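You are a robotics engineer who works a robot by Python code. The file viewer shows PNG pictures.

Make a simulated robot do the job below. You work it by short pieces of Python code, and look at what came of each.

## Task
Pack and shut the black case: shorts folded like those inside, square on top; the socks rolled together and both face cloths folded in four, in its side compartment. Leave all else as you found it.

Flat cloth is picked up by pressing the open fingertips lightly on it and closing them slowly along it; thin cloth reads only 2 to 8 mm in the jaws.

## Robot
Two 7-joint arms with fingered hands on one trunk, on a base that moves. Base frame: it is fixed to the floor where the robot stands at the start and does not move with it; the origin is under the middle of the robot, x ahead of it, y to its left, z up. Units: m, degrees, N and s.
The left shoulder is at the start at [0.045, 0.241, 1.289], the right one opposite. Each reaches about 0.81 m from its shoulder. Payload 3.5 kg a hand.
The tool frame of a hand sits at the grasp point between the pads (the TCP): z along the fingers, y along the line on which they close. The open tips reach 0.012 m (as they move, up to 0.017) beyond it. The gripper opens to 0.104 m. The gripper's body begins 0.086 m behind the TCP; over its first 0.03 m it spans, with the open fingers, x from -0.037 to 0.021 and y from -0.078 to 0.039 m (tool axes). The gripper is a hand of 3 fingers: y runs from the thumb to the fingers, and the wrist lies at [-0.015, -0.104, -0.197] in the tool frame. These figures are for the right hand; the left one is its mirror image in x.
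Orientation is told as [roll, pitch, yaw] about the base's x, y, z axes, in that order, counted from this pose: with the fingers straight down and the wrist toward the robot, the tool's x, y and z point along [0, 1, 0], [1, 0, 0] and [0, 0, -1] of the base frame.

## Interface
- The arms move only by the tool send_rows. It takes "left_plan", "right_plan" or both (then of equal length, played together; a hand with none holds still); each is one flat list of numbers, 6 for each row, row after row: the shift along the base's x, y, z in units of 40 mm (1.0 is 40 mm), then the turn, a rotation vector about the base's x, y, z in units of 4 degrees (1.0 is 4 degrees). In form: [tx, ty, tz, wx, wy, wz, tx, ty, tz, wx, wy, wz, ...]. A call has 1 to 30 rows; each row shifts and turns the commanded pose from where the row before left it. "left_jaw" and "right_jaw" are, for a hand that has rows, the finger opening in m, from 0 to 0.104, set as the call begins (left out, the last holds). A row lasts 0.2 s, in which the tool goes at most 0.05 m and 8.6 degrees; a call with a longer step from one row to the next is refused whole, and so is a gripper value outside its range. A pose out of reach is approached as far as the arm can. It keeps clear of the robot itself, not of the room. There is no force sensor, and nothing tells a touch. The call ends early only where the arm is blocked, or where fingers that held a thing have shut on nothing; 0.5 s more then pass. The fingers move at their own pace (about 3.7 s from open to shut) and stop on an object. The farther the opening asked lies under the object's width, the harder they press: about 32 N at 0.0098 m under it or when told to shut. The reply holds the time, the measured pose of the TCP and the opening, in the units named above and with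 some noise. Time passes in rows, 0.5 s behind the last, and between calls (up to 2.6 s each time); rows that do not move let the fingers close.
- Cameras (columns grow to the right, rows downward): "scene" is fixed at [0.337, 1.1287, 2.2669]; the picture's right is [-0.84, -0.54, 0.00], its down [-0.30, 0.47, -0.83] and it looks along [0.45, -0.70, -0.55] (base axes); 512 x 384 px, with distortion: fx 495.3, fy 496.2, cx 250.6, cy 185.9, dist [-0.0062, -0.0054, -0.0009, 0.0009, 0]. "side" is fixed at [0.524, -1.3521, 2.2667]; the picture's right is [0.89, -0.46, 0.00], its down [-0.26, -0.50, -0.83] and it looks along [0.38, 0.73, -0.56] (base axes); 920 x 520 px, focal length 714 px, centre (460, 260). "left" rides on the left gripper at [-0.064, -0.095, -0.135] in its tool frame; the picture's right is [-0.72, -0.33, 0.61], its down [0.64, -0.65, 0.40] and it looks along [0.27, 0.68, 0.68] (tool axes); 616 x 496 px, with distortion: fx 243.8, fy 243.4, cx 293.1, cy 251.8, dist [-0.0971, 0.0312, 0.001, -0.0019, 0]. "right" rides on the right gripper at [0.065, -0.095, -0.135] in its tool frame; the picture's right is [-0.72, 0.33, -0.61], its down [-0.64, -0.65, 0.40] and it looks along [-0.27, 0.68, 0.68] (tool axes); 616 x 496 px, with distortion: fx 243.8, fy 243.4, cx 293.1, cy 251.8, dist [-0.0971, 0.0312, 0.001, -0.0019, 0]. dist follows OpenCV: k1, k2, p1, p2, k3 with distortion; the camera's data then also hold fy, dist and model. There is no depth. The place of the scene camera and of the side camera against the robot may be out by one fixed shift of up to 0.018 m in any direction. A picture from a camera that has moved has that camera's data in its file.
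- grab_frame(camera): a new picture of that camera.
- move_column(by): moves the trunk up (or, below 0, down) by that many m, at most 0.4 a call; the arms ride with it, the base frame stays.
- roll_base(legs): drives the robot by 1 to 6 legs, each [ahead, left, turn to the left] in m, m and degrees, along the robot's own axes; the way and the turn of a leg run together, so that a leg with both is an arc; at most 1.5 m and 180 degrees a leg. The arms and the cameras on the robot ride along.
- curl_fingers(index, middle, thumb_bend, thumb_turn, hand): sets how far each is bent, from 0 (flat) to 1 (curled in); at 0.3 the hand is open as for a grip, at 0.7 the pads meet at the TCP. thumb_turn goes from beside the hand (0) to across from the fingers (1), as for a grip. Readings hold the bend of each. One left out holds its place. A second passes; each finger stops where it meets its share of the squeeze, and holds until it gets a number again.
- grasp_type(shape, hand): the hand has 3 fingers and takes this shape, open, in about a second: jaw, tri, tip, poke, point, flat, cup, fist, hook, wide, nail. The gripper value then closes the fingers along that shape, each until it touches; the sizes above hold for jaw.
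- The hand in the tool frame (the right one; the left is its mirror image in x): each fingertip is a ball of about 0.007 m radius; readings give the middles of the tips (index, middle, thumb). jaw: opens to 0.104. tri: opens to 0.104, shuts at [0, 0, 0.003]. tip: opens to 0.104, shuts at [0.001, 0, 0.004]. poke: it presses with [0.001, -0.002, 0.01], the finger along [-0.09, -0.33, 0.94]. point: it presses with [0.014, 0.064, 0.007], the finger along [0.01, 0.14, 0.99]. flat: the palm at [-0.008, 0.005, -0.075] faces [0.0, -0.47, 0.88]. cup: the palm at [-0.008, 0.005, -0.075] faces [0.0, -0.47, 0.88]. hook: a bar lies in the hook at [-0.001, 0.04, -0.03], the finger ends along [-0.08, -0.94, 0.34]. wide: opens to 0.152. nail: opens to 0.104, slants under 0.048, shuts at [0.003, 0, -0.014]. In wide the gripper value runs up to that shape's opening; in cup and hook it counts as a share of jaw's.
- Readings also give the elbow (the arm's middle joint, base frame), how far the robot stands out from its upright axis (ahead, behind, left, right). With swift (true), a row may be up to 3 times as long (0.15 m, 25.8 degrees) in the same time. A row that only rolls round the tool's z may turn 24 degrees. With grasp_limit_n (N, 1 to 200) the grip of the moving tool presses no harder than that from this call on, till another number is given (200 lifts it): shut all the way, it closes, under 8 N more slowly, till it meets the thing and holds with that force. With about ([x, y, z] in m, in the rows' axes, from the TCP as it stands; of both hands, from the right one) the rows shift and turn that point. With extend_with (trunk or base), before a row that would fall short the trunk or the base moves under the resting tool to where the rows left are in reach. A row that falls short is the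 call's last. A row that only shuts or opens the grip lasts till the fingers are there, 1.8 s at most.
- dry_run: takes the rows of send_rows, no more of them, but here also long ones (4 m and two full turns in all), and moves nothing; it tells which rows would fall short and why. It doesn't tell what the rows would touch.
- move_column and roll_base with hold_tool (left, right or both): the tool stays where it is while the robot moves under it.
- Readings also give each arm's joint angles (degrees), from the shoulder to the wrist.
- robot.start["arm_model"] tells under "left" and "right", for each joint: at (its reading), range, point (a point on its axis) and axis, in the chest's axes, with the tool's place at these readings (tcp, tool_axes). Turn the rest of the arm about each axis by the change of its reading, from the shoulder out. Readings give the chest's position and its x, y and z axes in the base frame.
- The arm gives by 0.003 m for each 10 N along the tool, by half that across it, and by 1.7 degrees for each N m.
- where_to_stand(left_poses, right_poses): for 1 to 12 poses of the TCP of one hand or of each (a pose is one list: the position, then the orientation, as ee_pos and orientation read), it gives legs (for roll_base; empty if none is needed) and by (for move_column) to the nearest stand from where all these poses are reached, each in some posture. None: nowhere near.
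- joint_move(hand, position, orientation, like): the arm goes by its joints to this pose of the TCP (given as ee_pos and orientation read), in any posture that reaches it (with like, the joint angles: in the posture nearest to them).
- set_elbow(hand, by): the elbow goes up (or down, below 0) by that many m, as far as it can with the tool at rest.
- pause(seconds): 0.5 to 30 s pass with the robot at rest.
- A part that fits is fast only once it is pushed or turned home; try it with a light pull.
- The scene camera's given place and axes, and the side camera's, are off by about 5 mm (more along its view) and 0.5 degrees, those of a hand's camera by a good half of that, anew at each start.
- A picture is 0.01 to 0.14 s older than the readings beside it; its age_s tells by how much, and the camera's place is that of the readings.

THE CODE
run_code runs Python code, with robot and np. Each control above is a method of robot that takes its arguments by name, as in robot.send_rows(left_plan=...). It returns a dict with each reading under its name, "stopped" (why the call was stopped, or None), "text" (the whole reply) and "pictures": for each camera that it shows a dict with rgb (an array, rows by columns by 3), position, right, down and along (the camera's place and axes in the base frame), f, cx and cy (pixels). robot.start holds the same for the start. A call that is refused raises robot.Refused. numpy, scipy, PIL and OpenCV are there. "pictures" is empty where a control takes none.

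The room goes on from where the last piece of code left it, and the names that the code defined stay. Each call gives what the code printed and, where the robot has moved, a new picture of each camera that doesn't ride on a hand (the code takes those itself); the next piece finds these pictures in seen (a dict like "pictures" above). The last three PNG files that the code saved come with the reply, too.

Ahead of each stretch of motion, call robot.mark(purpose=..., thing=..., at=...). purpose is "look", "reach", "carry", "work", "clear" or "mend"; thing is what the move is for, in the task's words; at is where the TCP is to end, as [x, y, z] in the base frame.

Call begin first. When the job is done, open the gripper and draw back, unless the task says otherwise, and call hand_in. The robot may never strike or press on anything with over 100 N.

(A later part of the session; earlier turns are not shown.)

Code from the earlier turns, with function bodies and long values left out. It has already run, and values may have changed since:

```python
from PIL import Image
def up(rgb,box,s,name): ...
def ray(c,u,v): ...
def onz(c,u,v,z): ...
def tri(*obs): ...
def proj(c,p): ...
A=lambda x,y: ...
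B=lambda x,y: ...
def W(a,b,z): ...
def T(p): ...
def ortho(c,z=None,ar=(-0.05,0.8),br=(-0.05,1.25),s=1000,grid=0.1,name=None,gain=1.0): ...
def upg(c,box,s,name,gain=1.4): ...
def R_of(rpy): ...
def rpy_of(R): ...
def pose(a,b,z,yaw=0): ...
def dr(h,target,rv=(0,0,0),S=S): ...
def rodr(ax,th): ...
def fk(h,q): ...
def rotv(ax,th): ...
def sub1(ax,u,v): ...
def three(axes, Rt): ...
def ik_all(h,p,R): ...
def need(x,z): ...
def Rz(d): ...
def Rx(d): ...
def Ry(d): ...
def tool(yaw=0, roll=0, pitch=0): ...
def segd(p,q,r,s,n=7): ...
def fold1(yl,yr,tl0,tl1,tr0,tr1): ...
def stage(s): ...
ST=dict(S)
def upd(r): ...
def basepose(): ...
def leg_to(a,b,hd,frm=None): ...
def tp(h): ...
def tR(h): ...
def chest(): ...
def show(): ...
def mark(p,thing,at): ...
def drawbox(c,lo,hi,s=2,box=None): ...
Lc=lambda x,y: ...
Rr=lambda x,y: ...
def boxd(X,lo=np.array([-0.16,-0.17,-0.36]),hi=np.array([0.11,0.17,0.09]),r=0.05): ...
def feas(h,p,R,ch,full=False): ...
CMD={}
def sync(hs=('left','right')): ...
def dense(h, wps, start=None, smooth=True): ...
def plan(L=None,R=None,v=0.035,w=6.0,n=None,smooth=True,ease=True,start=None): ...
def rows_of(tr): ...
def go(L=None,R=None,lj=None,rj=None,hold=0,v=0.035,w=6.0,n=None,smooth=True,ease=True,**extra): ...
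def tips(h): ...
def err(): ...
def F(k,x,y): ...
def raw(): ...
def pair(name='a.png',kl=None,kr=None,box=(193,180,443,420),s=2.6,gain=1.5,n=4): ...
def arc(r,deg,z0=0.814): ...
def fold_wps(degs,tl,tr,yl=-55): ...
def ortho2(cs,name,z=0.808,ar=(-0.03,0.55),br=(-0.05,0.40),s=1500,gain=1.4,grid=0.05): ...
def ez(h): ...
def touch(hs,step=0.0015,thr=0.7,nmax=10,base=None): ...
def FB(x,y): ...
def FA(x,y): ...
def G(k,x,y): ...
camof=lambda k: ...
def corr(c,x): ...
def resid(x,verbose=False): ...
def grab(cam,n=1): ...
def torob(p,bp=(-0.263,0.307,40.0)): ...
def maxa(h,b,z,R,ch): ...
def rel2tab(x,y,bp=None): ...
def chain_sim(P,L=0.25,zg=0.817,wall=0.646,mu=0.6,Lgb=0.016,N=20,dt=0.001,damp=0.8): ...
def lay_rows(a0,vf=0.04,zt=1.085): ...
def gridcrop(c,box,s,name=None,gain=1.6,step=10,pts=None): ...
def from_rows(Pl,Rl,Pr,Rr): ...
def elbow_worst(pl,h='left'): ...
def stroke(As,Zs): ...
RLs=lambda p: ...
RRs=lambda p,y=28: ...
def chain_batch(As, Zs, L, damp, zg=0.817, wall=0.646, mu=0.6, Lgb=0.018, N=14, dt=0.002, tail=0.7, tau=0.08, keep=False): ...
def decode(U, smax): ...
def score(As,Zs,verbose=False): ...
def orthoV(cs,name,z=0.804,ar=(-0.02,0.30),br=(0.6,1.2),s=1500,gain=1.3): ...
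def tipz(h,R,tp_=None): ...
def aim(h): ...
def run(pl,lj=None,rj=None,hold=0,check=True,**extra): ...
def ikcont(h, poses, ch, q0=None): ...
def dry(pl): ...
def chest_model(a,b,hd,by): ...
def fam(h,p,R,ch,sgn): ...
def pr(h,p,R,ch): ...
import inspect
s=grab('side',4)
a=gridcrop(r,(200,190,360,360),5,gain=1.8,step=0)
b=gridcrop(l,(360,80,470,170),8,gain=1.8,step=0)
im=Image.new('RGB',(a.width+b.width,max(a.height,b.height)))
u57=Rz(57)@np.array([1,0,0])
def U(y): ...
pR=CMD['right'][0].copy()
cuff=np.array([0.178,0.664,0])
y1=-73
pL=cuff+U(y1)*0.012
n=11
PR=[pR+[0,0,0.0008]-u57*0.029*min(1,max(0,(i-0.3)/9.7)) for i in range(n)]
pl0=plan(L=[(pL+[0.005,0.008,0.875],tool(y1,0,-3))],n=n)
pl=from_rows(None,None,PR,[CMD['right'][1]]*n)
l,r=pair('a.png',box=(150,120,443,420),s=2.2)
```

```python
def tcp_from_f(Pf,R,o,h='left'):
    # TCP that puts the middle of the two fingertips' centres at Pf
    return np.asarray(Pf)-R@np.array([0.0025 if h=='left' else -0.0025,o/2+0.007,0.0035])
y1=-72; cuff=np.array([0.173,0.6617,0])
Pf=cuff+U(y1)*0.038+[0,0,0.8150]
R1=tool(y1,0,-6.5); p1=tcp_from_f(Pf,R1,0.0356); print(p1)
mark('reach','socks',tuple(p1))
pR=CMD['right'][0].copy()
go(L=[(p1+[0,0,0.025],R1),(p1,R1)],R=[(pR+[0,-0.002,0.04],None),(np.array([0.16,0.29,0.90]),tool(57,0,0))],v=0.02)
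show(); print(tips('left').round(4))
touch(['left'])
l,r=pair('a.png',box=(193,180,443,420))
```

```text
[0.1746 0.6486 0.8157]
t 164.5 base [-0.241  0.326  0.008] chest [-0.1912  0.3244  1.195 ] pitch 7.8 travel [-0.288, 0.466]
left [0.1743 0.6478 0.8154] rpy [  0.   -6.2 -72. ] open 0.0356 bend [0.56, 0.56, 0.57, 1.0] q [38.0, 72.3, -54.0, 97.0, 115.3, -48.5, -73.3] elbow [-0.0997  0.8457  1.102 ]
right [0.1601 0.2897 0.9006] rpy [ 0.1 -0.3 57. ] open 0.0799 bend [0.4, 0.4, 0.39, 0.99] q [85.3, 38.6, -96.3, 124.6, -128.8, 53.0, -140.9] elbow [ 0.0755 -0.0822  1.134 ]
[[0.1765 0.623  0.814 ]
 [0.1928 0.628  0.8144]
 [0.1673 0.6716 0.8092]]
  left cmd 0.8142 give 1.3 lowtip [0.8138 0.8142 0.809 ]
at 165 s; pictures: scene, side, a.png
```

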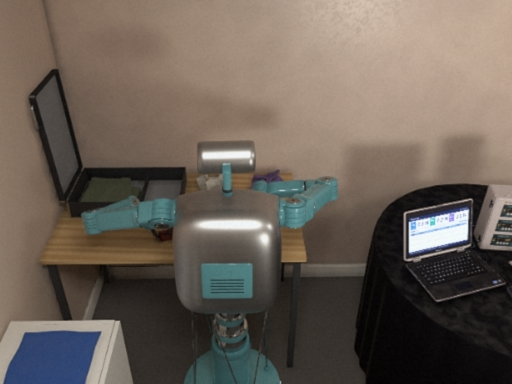

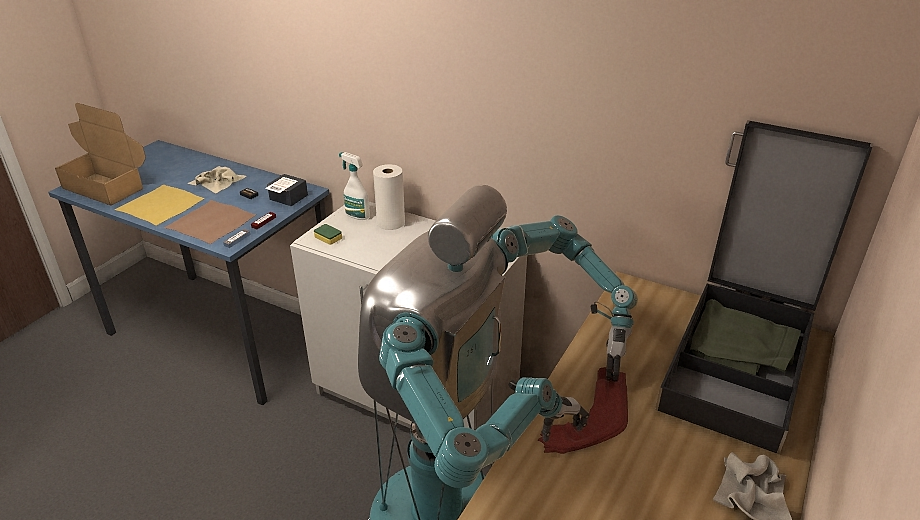

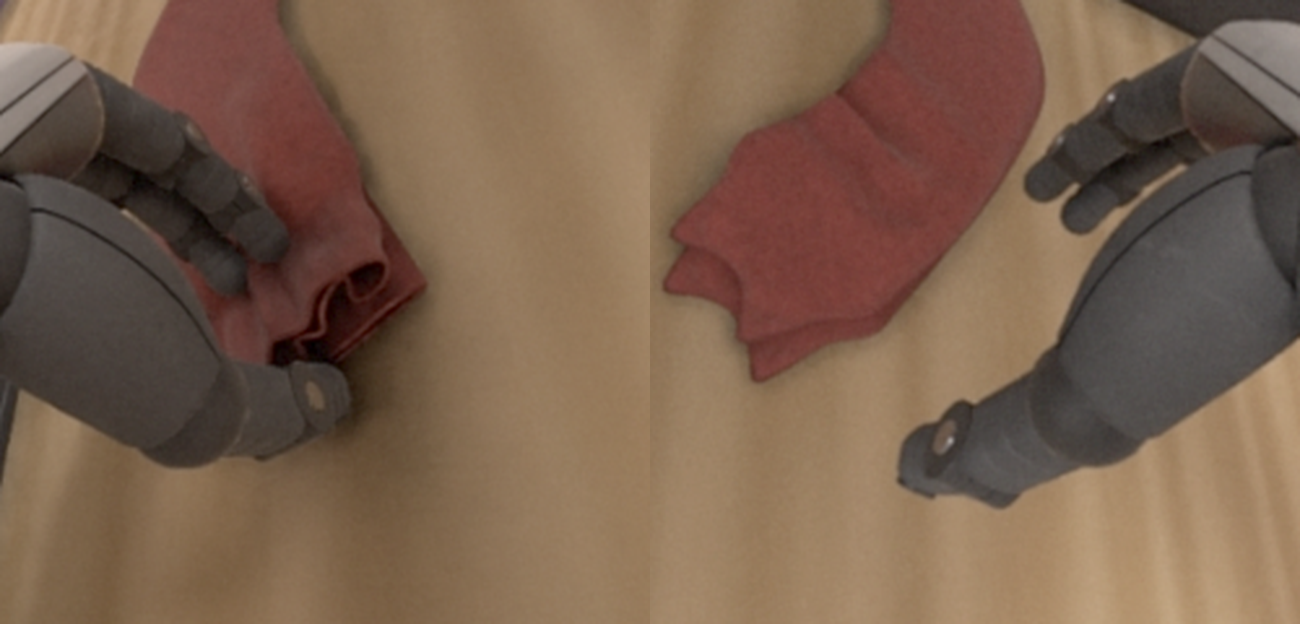

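```python
print(ST['left'] if 'left' in ST else ST.keys())
a=gridcrop(l,(260,250,370,370),7,gain=1.8,step=0,pts=[tuple(t) for t in tips('left')]+[(tips('left')[2][0],tips('left')[2][1],0.8)])
uv=proj(r,W(*tp('left'))); u,v=int(uv[0]),int(uv[1]); b=gridcrop(r,(u-40,v-50,u+40,v+34),10,gain=1.8,step=0)
im=Image.new('RGB',(a.width+b.width,max(a.height,b.height))); im.paste(a,(0,0)); im.paste(b,(a.width,0)); im.save('a.png')
```

```text
dict_keys(['stopped', 'text', 'clock', 'left_ee_pos', 'left_orientation', 'left_opening', 'left_shape', 'left_bend', 'left_fingertips', 'left_joint angles', 'left_elbow', 'right_ee_pos', 'right_orientation', 'right_opening', 'right_shape', 'right_bend', 'right_fingertips', 'right_joint angles', 'right_elbow', 'trunk travel left (down, up)', 'robot x, y, heading', 'stands out', 'chest position', 'chest axes', 'pictures', 'arm_model', "left joints allow a turn about the tool's z of", "right joints allow a turn about the tool's z of"])
at 165 s; pictures: a.png
```

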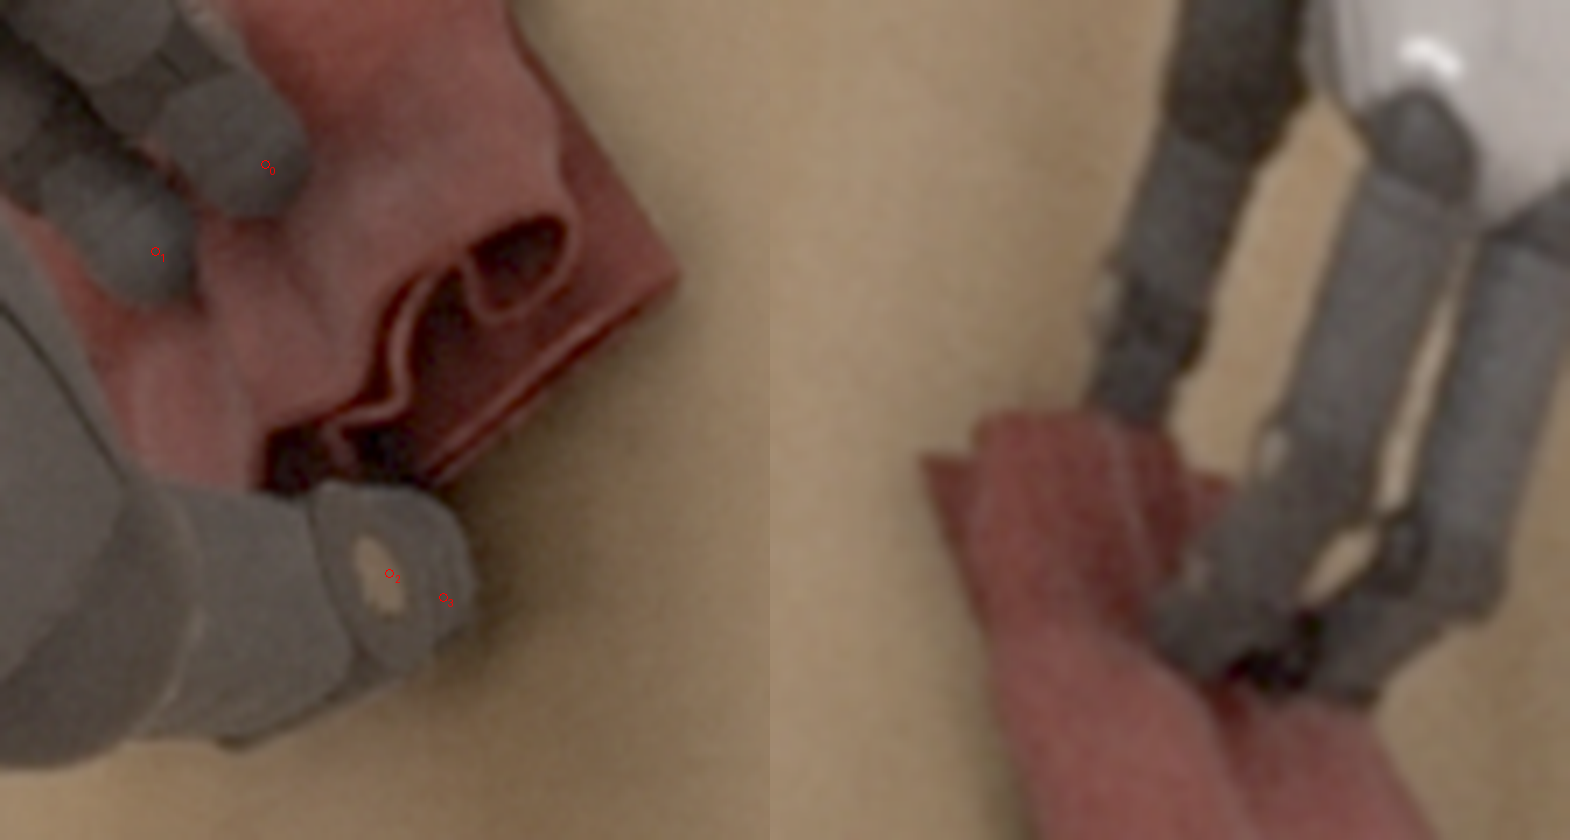

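```python
def close_rows(h,o0,yaw,pit0,pit1,dz=0.0,n=None,extra=2,fwd=0.0):
    # fingers stay put (shifted by fwd), the thumb travels
    p0,R0_=CMD[h]; Pf=p0+R0_@np.array([0.0025 if h=='left' else -0.0025,o0/2+0.007,0.0035])
    n=n or int(np.ceil(o0/0.028/0.2)); P=[];Rs=[]
    for i in range(1,n+1+extra):
        f=min(1,i/n); R=tool(yaw,0,pit0+(pit1-pit0)*f)
        P.append(tcp_from_f(Pf+[0,0,dz*min(1,i/2)]+U(yaw)*fwd*f,R,o0*(1-f),h)); Rs.append(R)
    return from_rows(P,Rs,None,None) if h=='left' else from_rows(None,None,P,Rs)
pl=close_rows('left',0.0356,y1,-6.5,-13,dz=-0.0006)
mark('work','socks',tuple(pl['left'][0][-1]))
run(pl,lj=0.0); show(); print(tips('left').round(4),ez('left'))
def look2(name='a.png',gain=1.8,h='left'):
    global l,r
    l=grab('left',4); r=grab('right',4); m,o=(l,r) if h=='left' else (r,l)
    a=gridcrop(m,(240,220,400,380) if h=='left' else (186,220,346,380),5,gain=gain,step=0)
    uv=proj(o,W(*tp(h))); u,v=int(uv[0]),int(uv[1]); b=gridcrop(o,(u-50,v-50,u+50,v+50),8,gain=gain,step=0)
    im=Image.new('RGB',(a.width+b.width,max(a.height,b.height))); im.paste(a,(0,0)); im.paste(b,(a.width,0)); im.save(name)
look2()
```

```text
left max step 0.0025 0.9
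t 167.2 base [-0.241  0.326  0.008] chest [-0.1912  0.3243  1.195 ] pitch 7.8 travel [-0.288, 0.466]
left [0.1795 0.6306 0.8154] rpy [  0.1 -13.2 -71.9] open 0.0 bend [0.68, 0.72, 0.7, 1.0] q [34.1, 70.5, -51.0, 94.7, 123.7, -47.1, -81.6] elbow [-0.101   0.8418  1.091 ]
right [0.1599 0.2895 0.9007] rpy [ 0.1 -0.3 56.9] open 0.0799 bend [0.4, 0.4, 0.39, 0.99] q [85.3, 38.6, -96.3, 124.6, -128.8, 53.1, -140.8] elbow [ 0.0755 -0.0822  1.134 ]
[[0.1751 0.6223 0.811 ]
 [0.1911 0.6331 0.812 ]
 [0.1765 0.6368 0.8099]] 0.6643621536588373
at 167 s; pictures: scene, side, a.png
```

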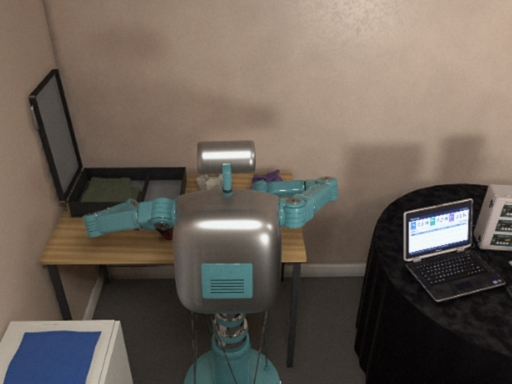

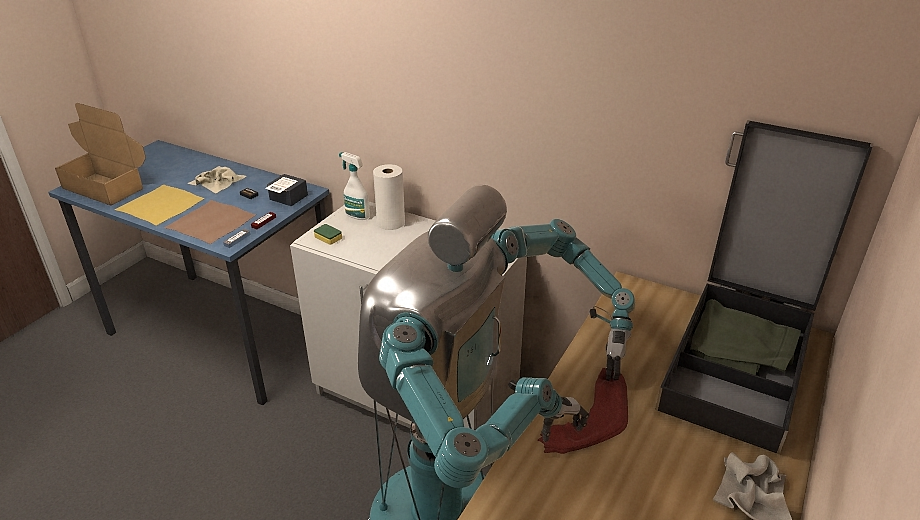

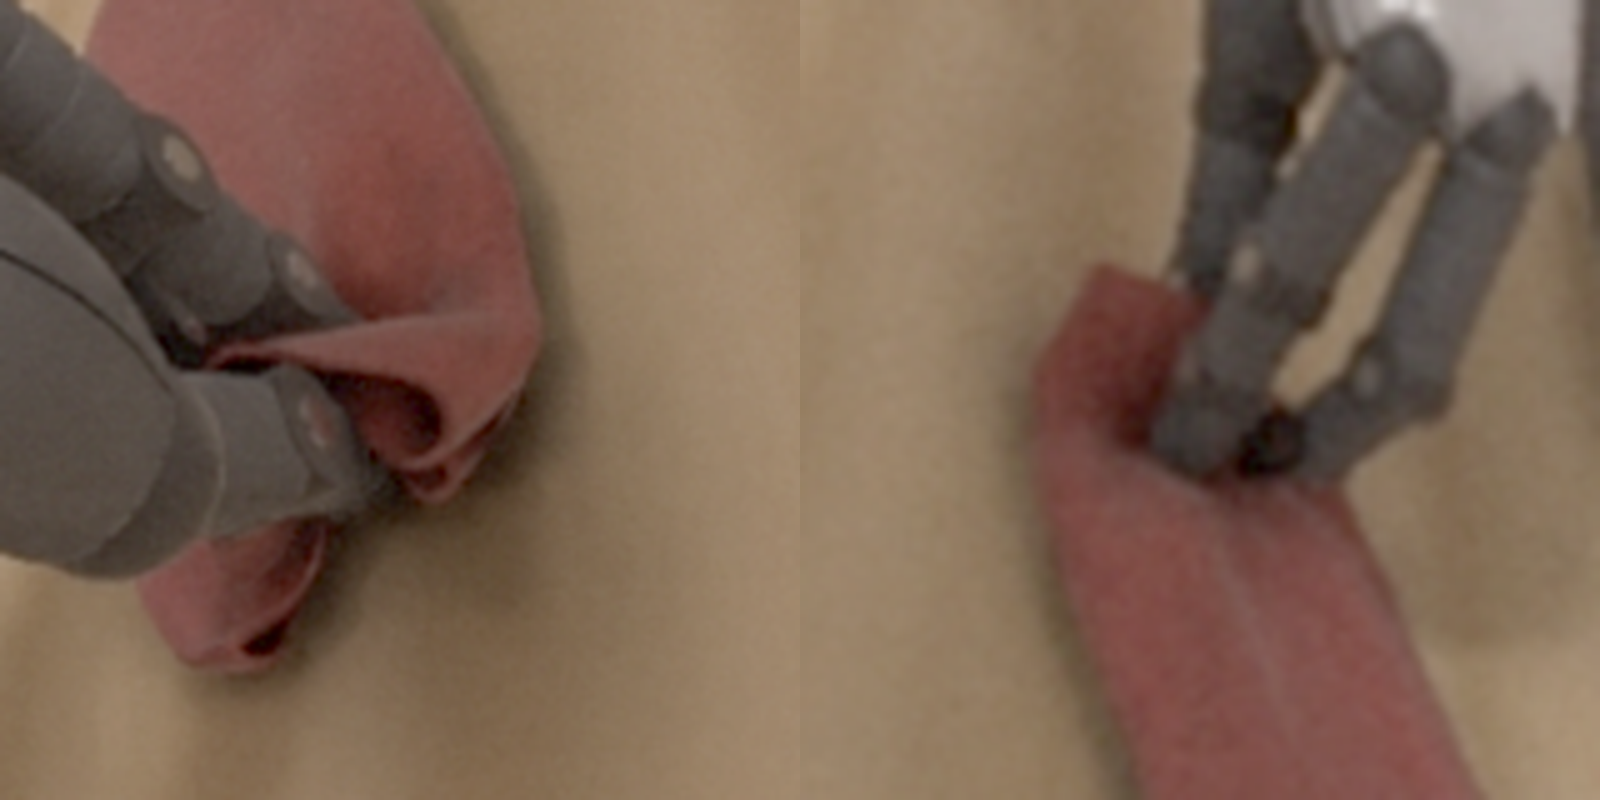

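```python
def S(s,z,o=None,y=None): return (cuff if o is None else o)+U(y1 if y is None else y)*s+np.array([0,0,z])
wp=[(S(0.040,0.830),tool(y1,0,0)),(S(0.060,0.838),tool(y1,0,22)),(S(0.082,0.825),tool(y1,0,45))]
mark('work','socks',tuple(wp[-1][0]))
pl=plan(L=wp,v=0.012,w=7.0); print(len(pl['left'][0]))
run(pl); show(); print(tips('left').round(4),ez('left'))
look2()
```

```text
11
t 169.7 base [-0.241  0.326  0.008] chest [-0.1909  0.3245  1.1938] pitch 7.9 travel [-0.288, 0.466]
left [0.1979 0.5825 0.8253] rpy [  0.3  44.8 -71.5] open 0.0 bend [0.68, 0.72, 0.7, 1.0] q [67.4, 39.3, -76.3, 95.6, 63.7, -93.4, -17.5] elbow [0.0486 0.7343 1.07  ]
right [0.16   0.2897 0.9008] rpy [-0.  -0.3 57. ] open 0.0799 bend [0.4, 0.4, 0.39, 0.99] q [85.4, 38.6, -96.2, 124.8, -128.7, 53.2, -140.8] elbow [ 0.076  -0.0813  1.133 ]
[[0.1929 0.5806 0.818 ]
 [0.2072 0.5878 0.8238]
 [0.1943 0.5901 0.8282]] 0.300000000000078
at 170 s; pictures: scene, side, a.png
```

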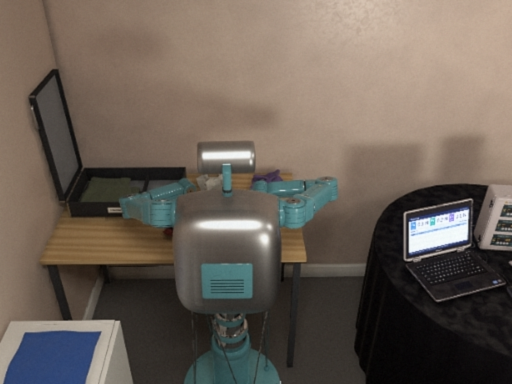

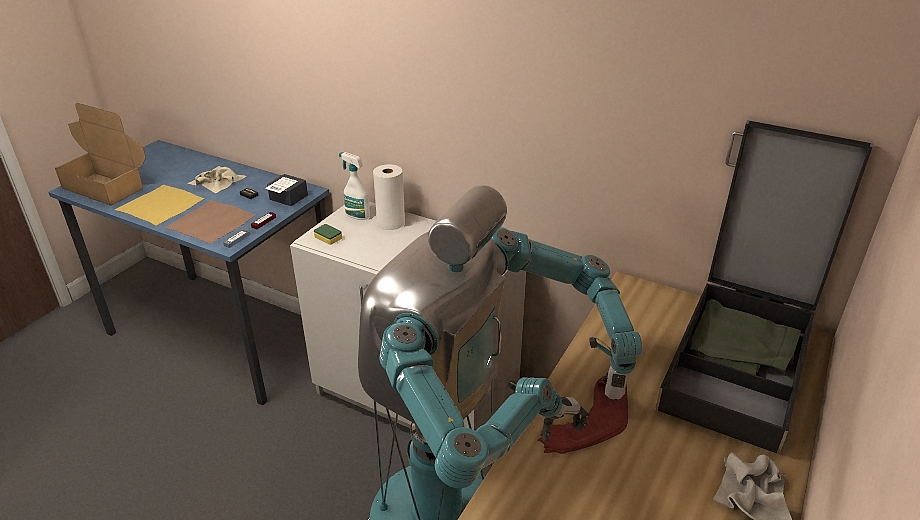

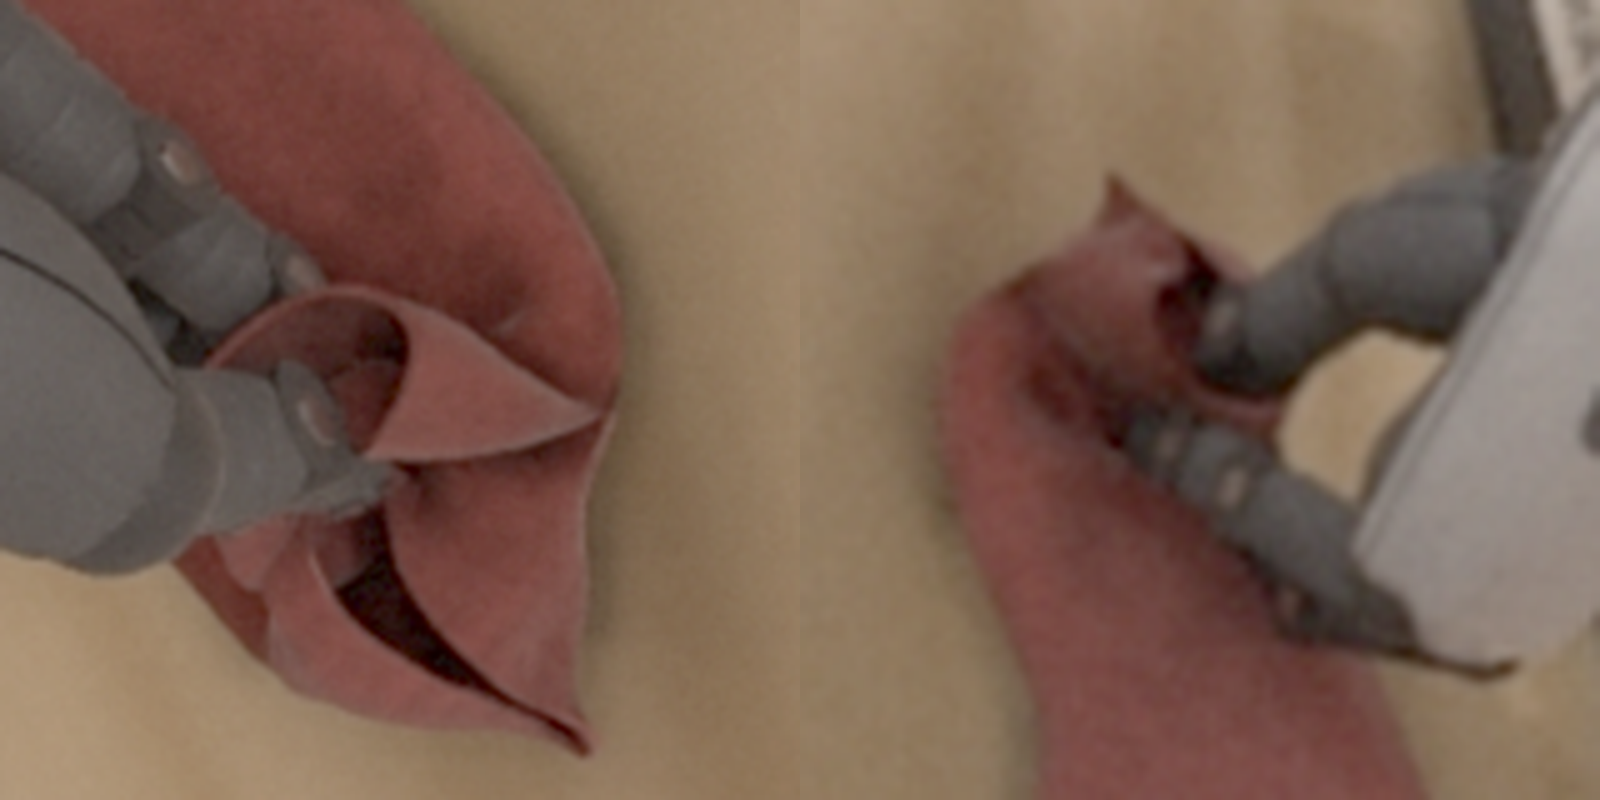

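```python
s=grab('side',6)
uvl=(240+590/5,220+752/5); uvr0=proj(r,W(*tp('left'))); u,v=int(uvr0[0]),int(uvr0[1]); uvr=(u-50+(1112-800)/8,v-50+175/8)
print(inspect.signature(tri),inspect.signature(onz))
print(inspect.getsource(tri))
a=gridcrop(l,(230,190,420,400),4,gain=1.8,step=0); b=gridcrop(s,(575,350,645,430),10,gain=1.8,step=0)
im=Image.new('RGB',(a.width+b.width,max(a.height,b.height))); im.paste(a,(0,0)); im.paste(b,(a.width,0)); im.save('a.png')
ortho2([l,r,s],'o.png',z=0.804,ar=(0.10,0.30),br=(0.48,0.70),s=2600,grid=0.02,gain=1.7)
```

```text
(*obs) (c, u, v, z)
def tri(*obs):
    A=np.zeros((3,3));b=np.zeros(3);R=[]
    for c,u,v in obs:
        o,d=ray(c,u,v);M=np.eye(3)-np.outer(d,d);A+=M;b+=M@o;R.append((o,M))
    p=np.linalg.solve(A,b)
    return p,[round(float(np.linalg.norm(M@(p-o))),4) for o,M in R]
at 170 s; pictures: a.png, o.png
```

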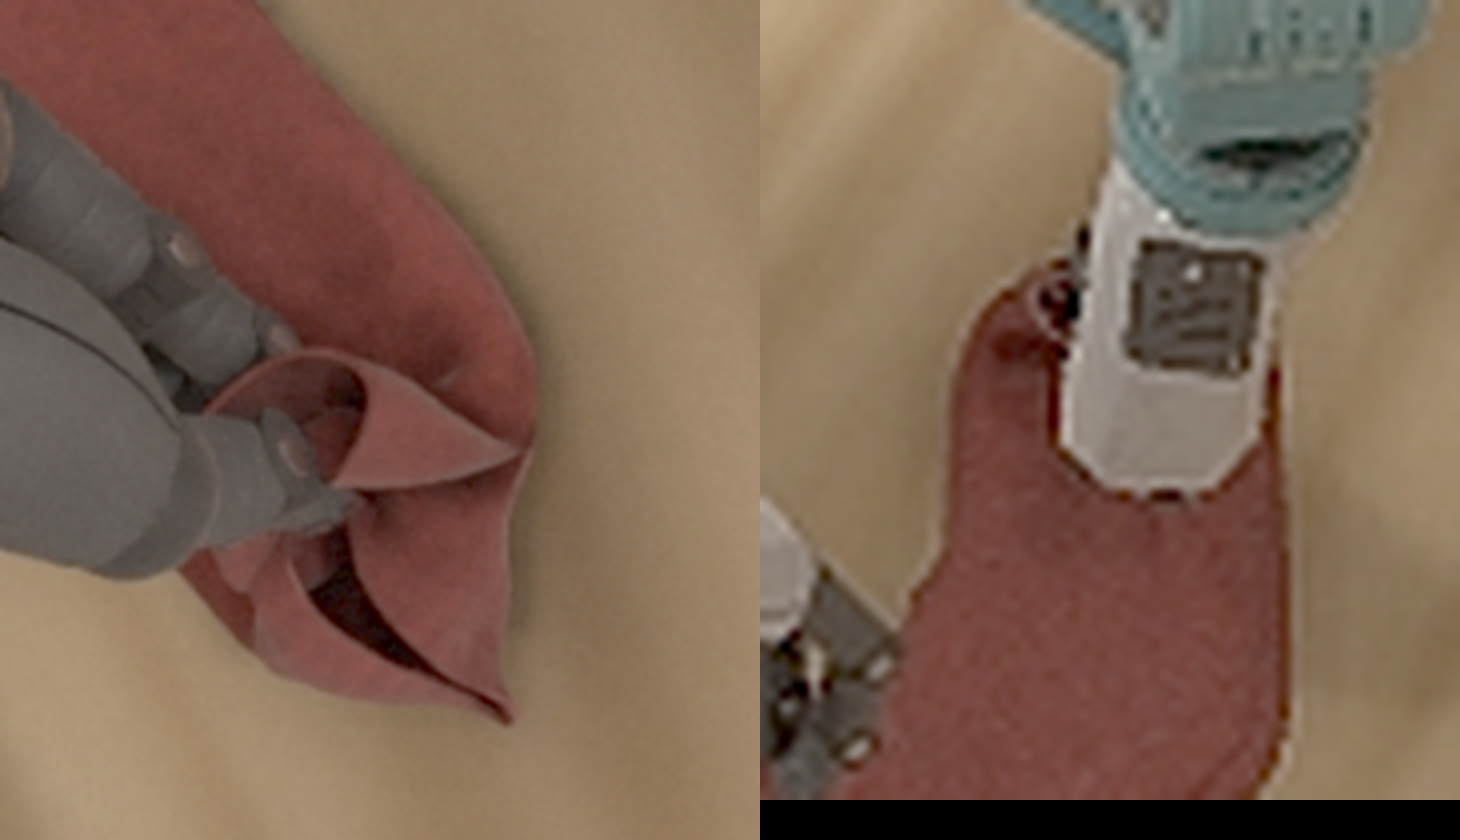

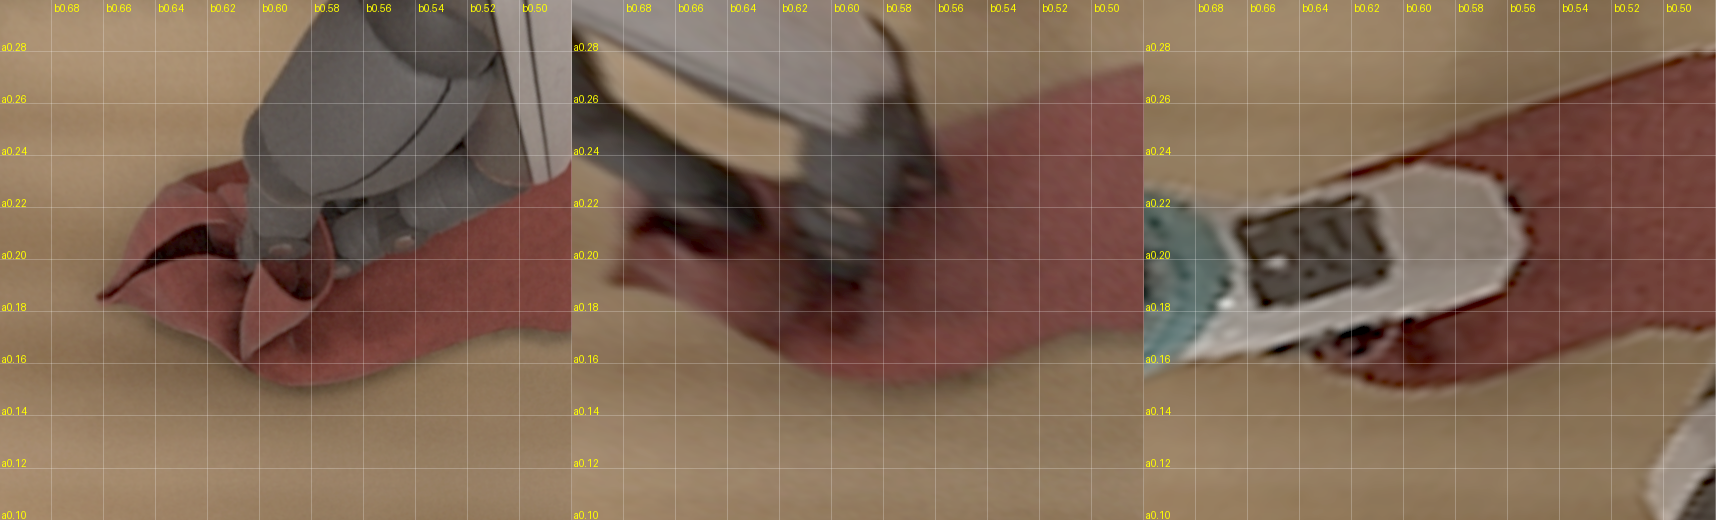

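```python
p0,R0c=CMD['left']; zt=R0c[:,2]; yt=R0c[:,1]
mark('clear','socks',tuple(S(0.05,0.875)))
P=[p0-yt*0.003-[0,0,0.001],p0-yt*0.006-[0,0,0.002],p0-yt*0.007-zt*0.004-[0,0,0.002],p0-yt*0.006-zt*0.014,p0-yt*0.004-zt*0.026]
run(from_rows(P,[R0c]*5,None,None),lj=0.018)
look2('b.png')
go(L=[(S(0.085,0.868),tool(y1,0,28)),(S(0.045,0.872),tool(y1,0,0))],lj=0.06,v=0.02,w=7.5); show()
look2()
l1=l; ortho2([l,r],'o.png',z=0.808,ar=(0.10,0.30),br=(0.48,0.70),s=3200,grid=0.02,gain=1.7)
```

```text
left max step 0.0122 0.0
t 173.6 base [-0.241  0.326  0.008] chest [-0.1908  0.3243  1.1938] pitch 7.9 travel [-0.288, 0.466]
left [0.1865 0.6172 0.8719] rpy [ -0.    0.1 -72.2] open 0.0587 bend [0.47, 0.47, 0.48, 1.0] q [48.6, 70.9, -54.0, 106.5, 100.6, -56.8, -50.3] elbow [-0.0794  0.8421  1.111 ]
right [0.1601 0.2895 0.9006] rpy [ 0.1 -0.3 56.9] open 0.0799 bend [0.4, 0.4, 0.39, 0.99] q [85.4, 38.6, -96.2, 124.8, -128.7, 53.2, -140.8] elbow [ 0.0755 -0.0822  1.133 ]
at 174 s; pictures: scene, side, b.png, a.png, o.png
```

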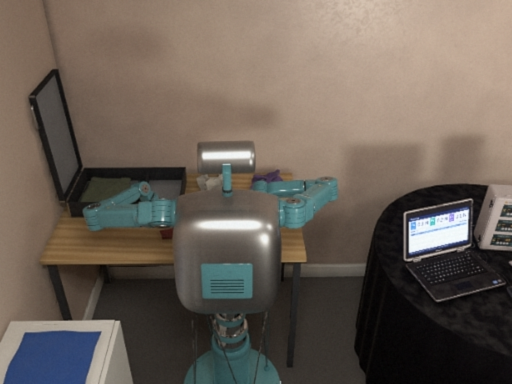

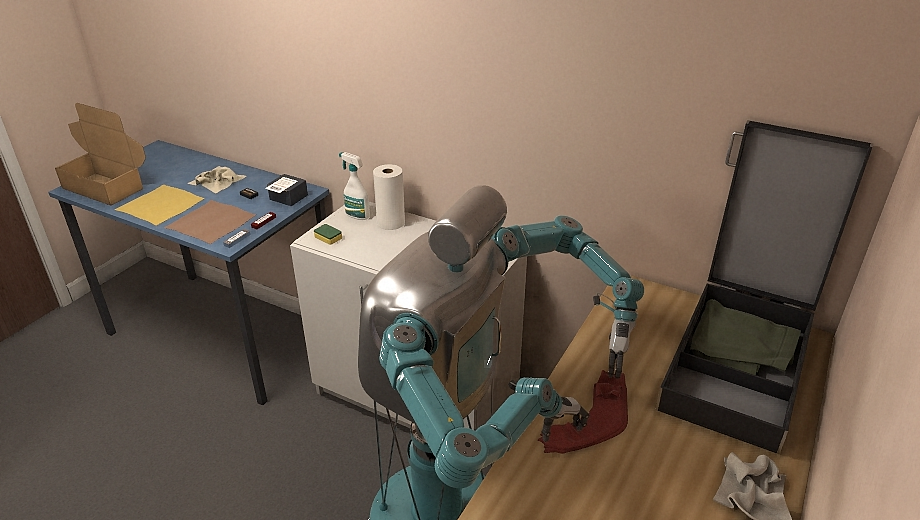

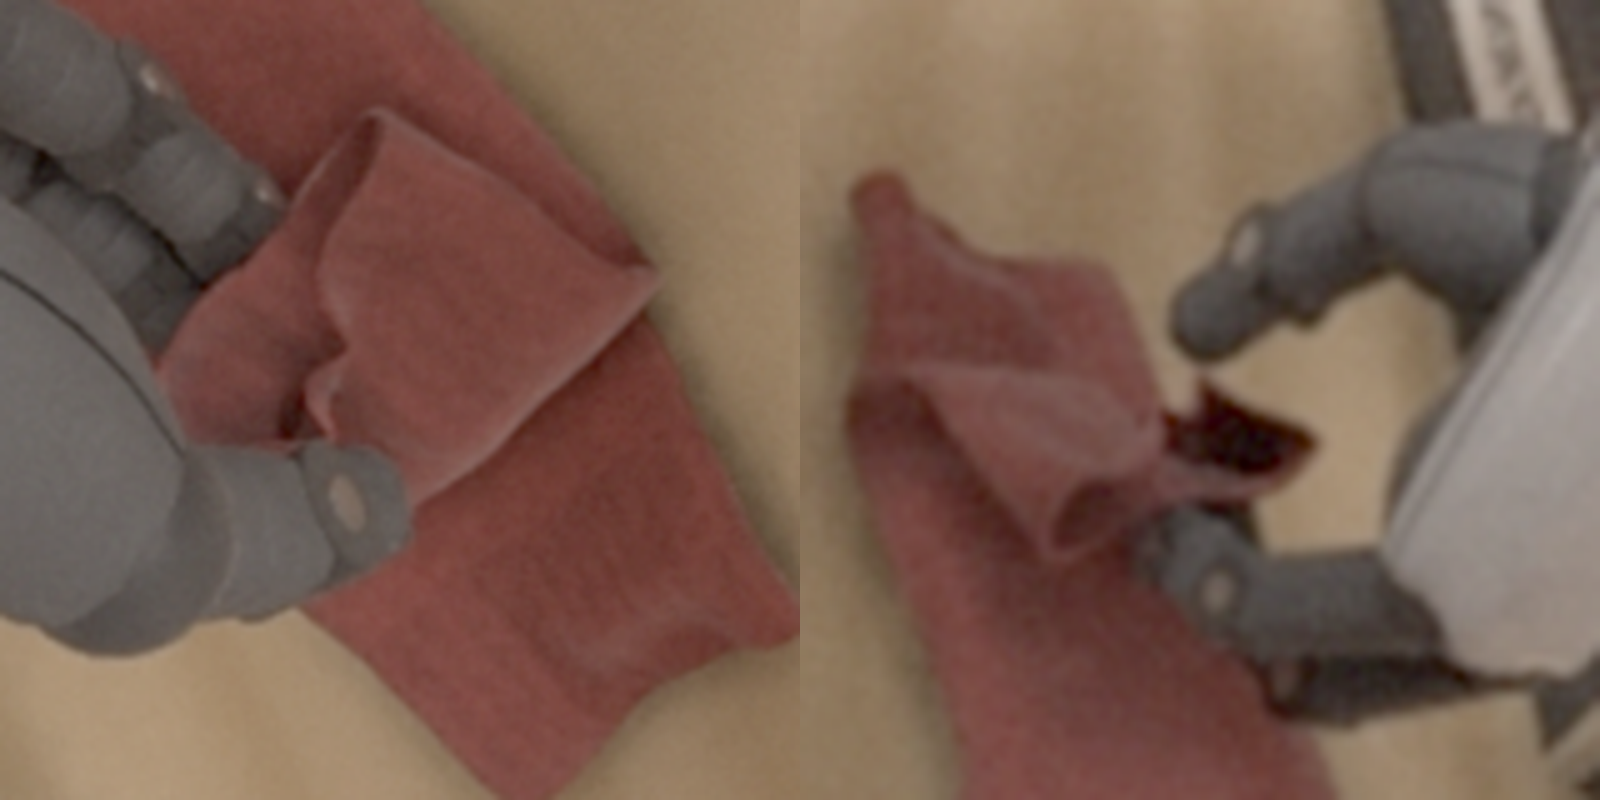

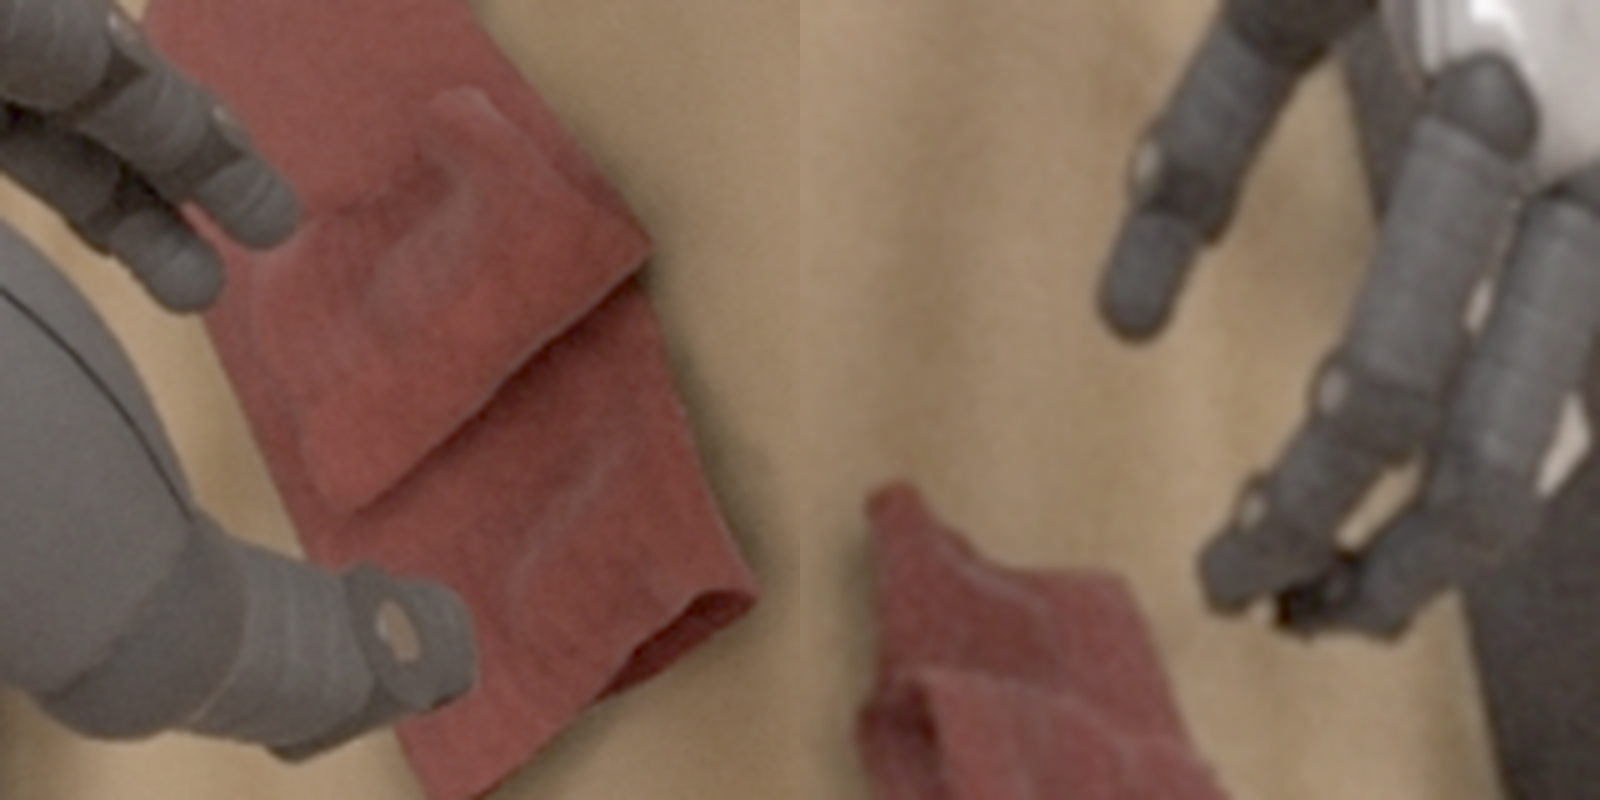

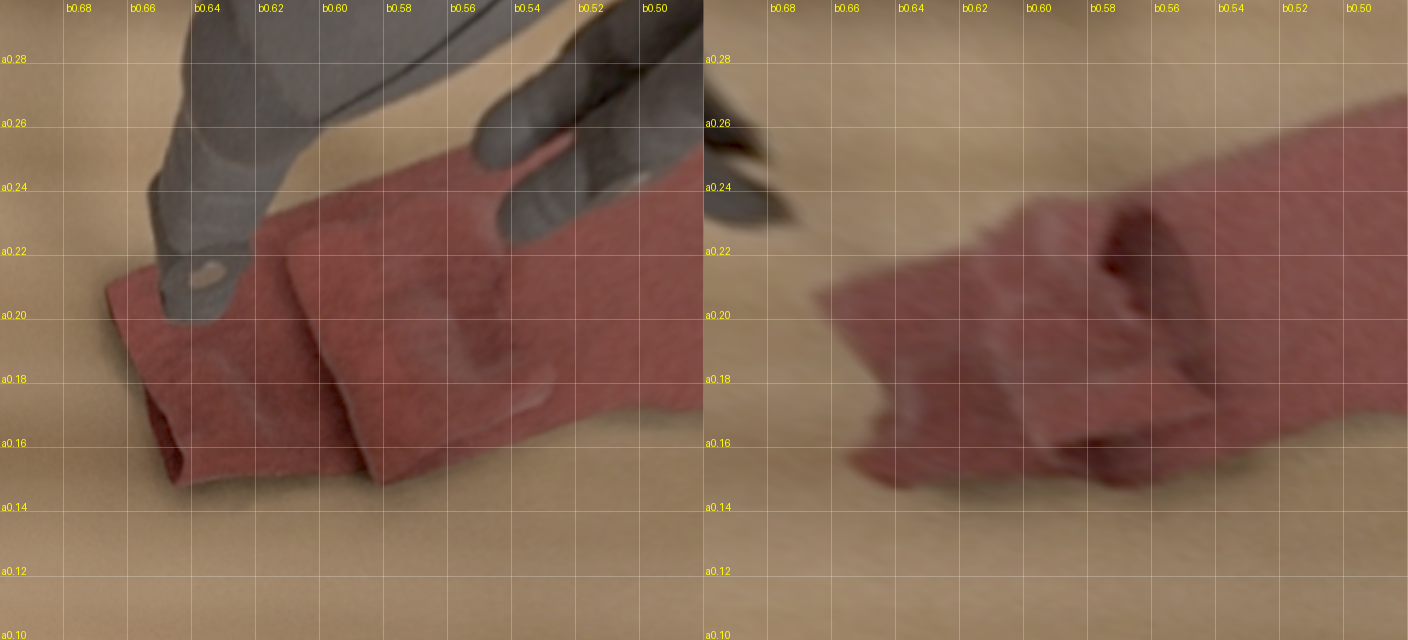

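```python
cuff=np.array([0.1765,0.6627,0])
R1=tool(y1,0,-4.0); p1=tcp_from_f(S(0.046,0.8125),R1,0.0356); print(p1)
mark('reach','socks',tuple(p1))
go(L=[(p1+[0,0,0.022],R1),(p1,R1)],lj=0.0356,v=0.018)
show(); print(tips('left').round(4))
touch(['left'])
look2()
```

```text
[0.1806 0.6419 0.8143]
t 175.0 base [-0.241  0.326  0.008] chest [-0.1908  0.3244  1.1938] pitch 7.9 travel [-0.288, 0.466]
left [0.1799 0.6408 0.8133] rpy [  0.   -3.9 -71.8] open 0.0337 bend [0.58, 0.57, 0.57, 1.0] q [39.2, 70.5, -53.6, 97.9, 109.1, -49.6, -67.2] elbow [-0.093   0.8414  1.095 ]
right [0.16   0.2896 0.9007] rpy [ 0.1 -0.3 56.9] open 0.0799 bend [0.4, 0.4, 0.39, 0.99] q [85.4, 38.6, -96.2, 124.8, -128.7, 53.2, -140.8] elbow [ 0.076  -0.0813  1.133 ]
[[0.1815 0.6166 0.8121]
 [0.1981 0.621  0.8109]
 [0.1727 0.6631 0.8096]]
  left cmd 0.8128 give 1.8 lowtip [0.8121 0.8111 0.8094]
at 176 s; pictures: scene, side, a.png
```

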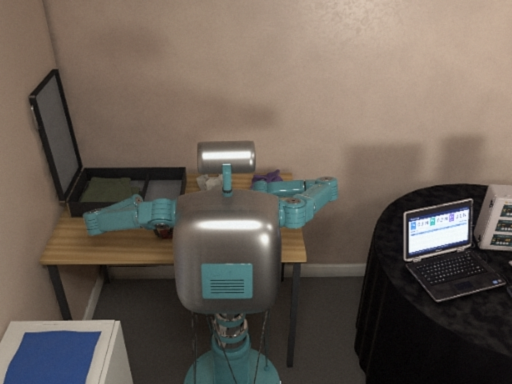

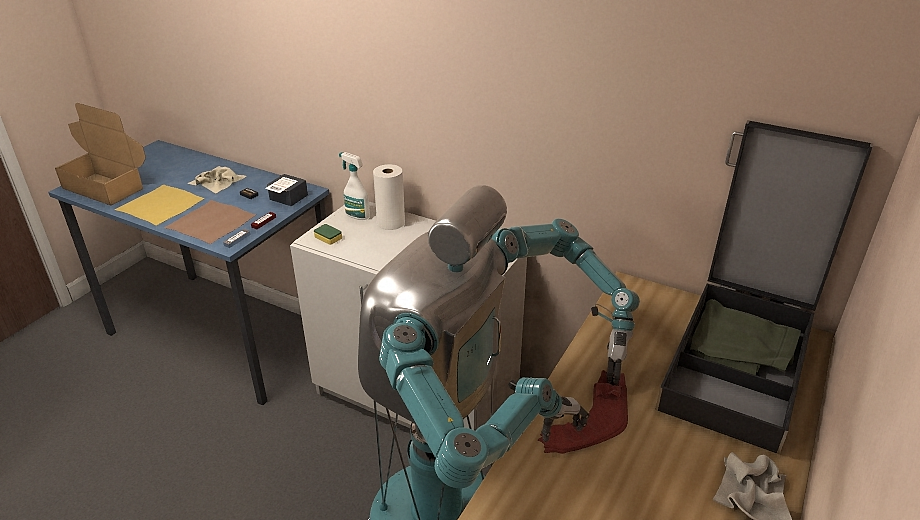

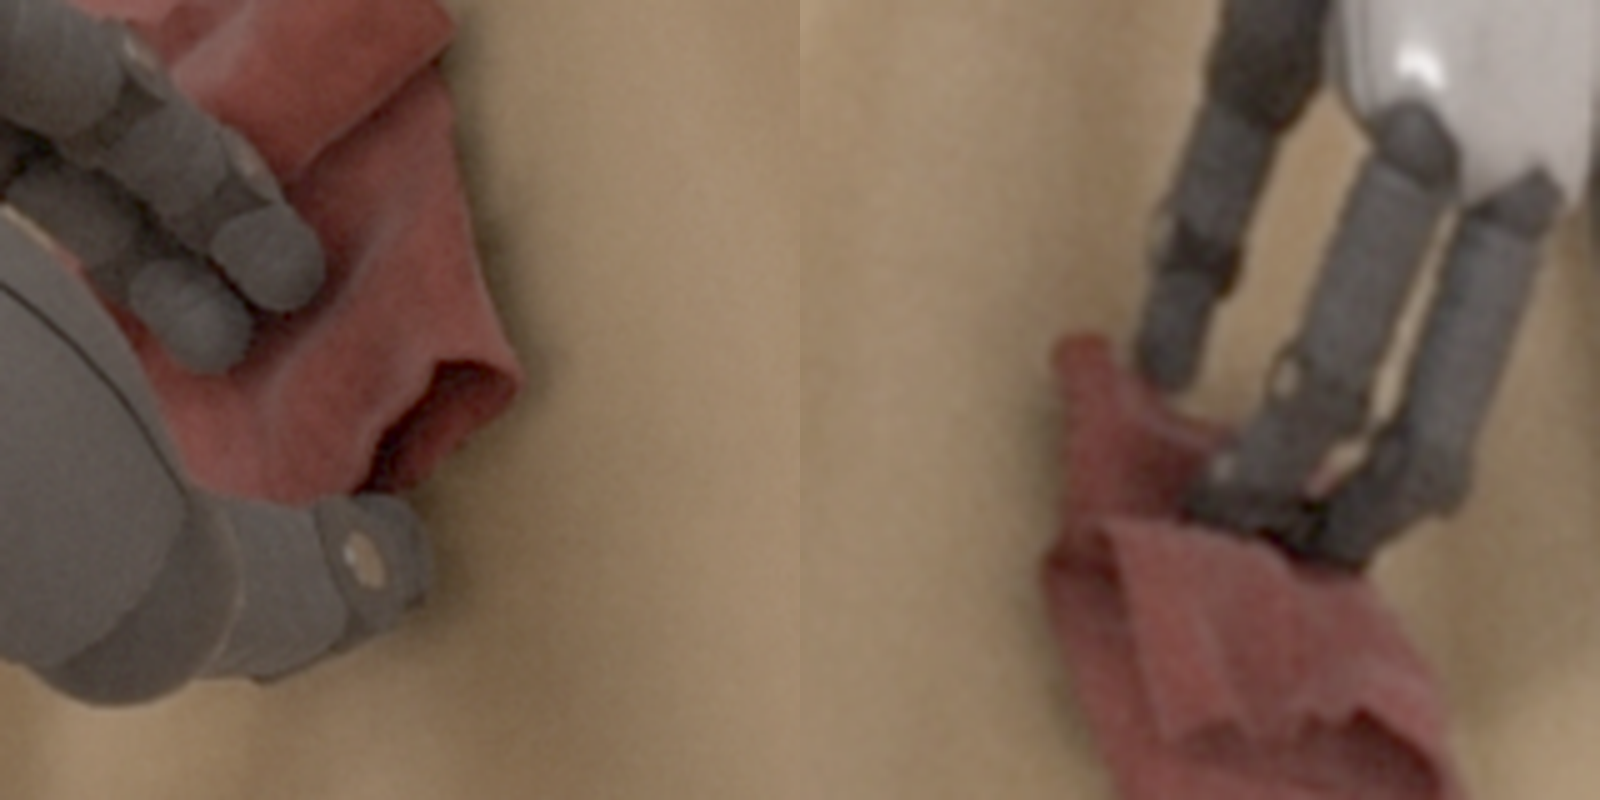

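```python
go(L=[(CMD['left'][0]-[0,0,0.0025],None)],n=1,check=False)
print(CMD['left'][0],tp('left'),ez('left')); print(tips('left').round(4)); show()
```

```text
[0.1806 0.6419 0.8103] [0.1808 0.64   0.8136] 3.33848637294476
[[0.1833 0.6157 0.812 ]
 [0.199  0.6202 0.8111]
 [0.1728 0.6637 0.8095]]
t 176.1 base [-0.241  0.326  0.008] chest [-0.1912  0.324   1.1939] pitch 7.9 travel [-0.288, 0.466]
left [0.1808 0.64   0.8136] rpy [  0.1  -3.6 -71.8] open 0.0353 bend [0.57, 0.57, 0.56, 1.0] q [39.5, 70.3, -53.7, 97.9, 108.5, -49.7, -66.7] elbow [-0.0922  0.8408  1.095 ]
right [0.1596 0.2891 0.9007] rpy [-0.  -0.3 57. ] open 0.0799 bend [0.4, 0.4, 0.39, 0.99] q [85.4, 38.6, -96.3, 124.8, -128.7, 53.2, -140.8] elbow [ 0.0755 -0.0822  1.133 ]
at 176 s; pictures: scene, side
```

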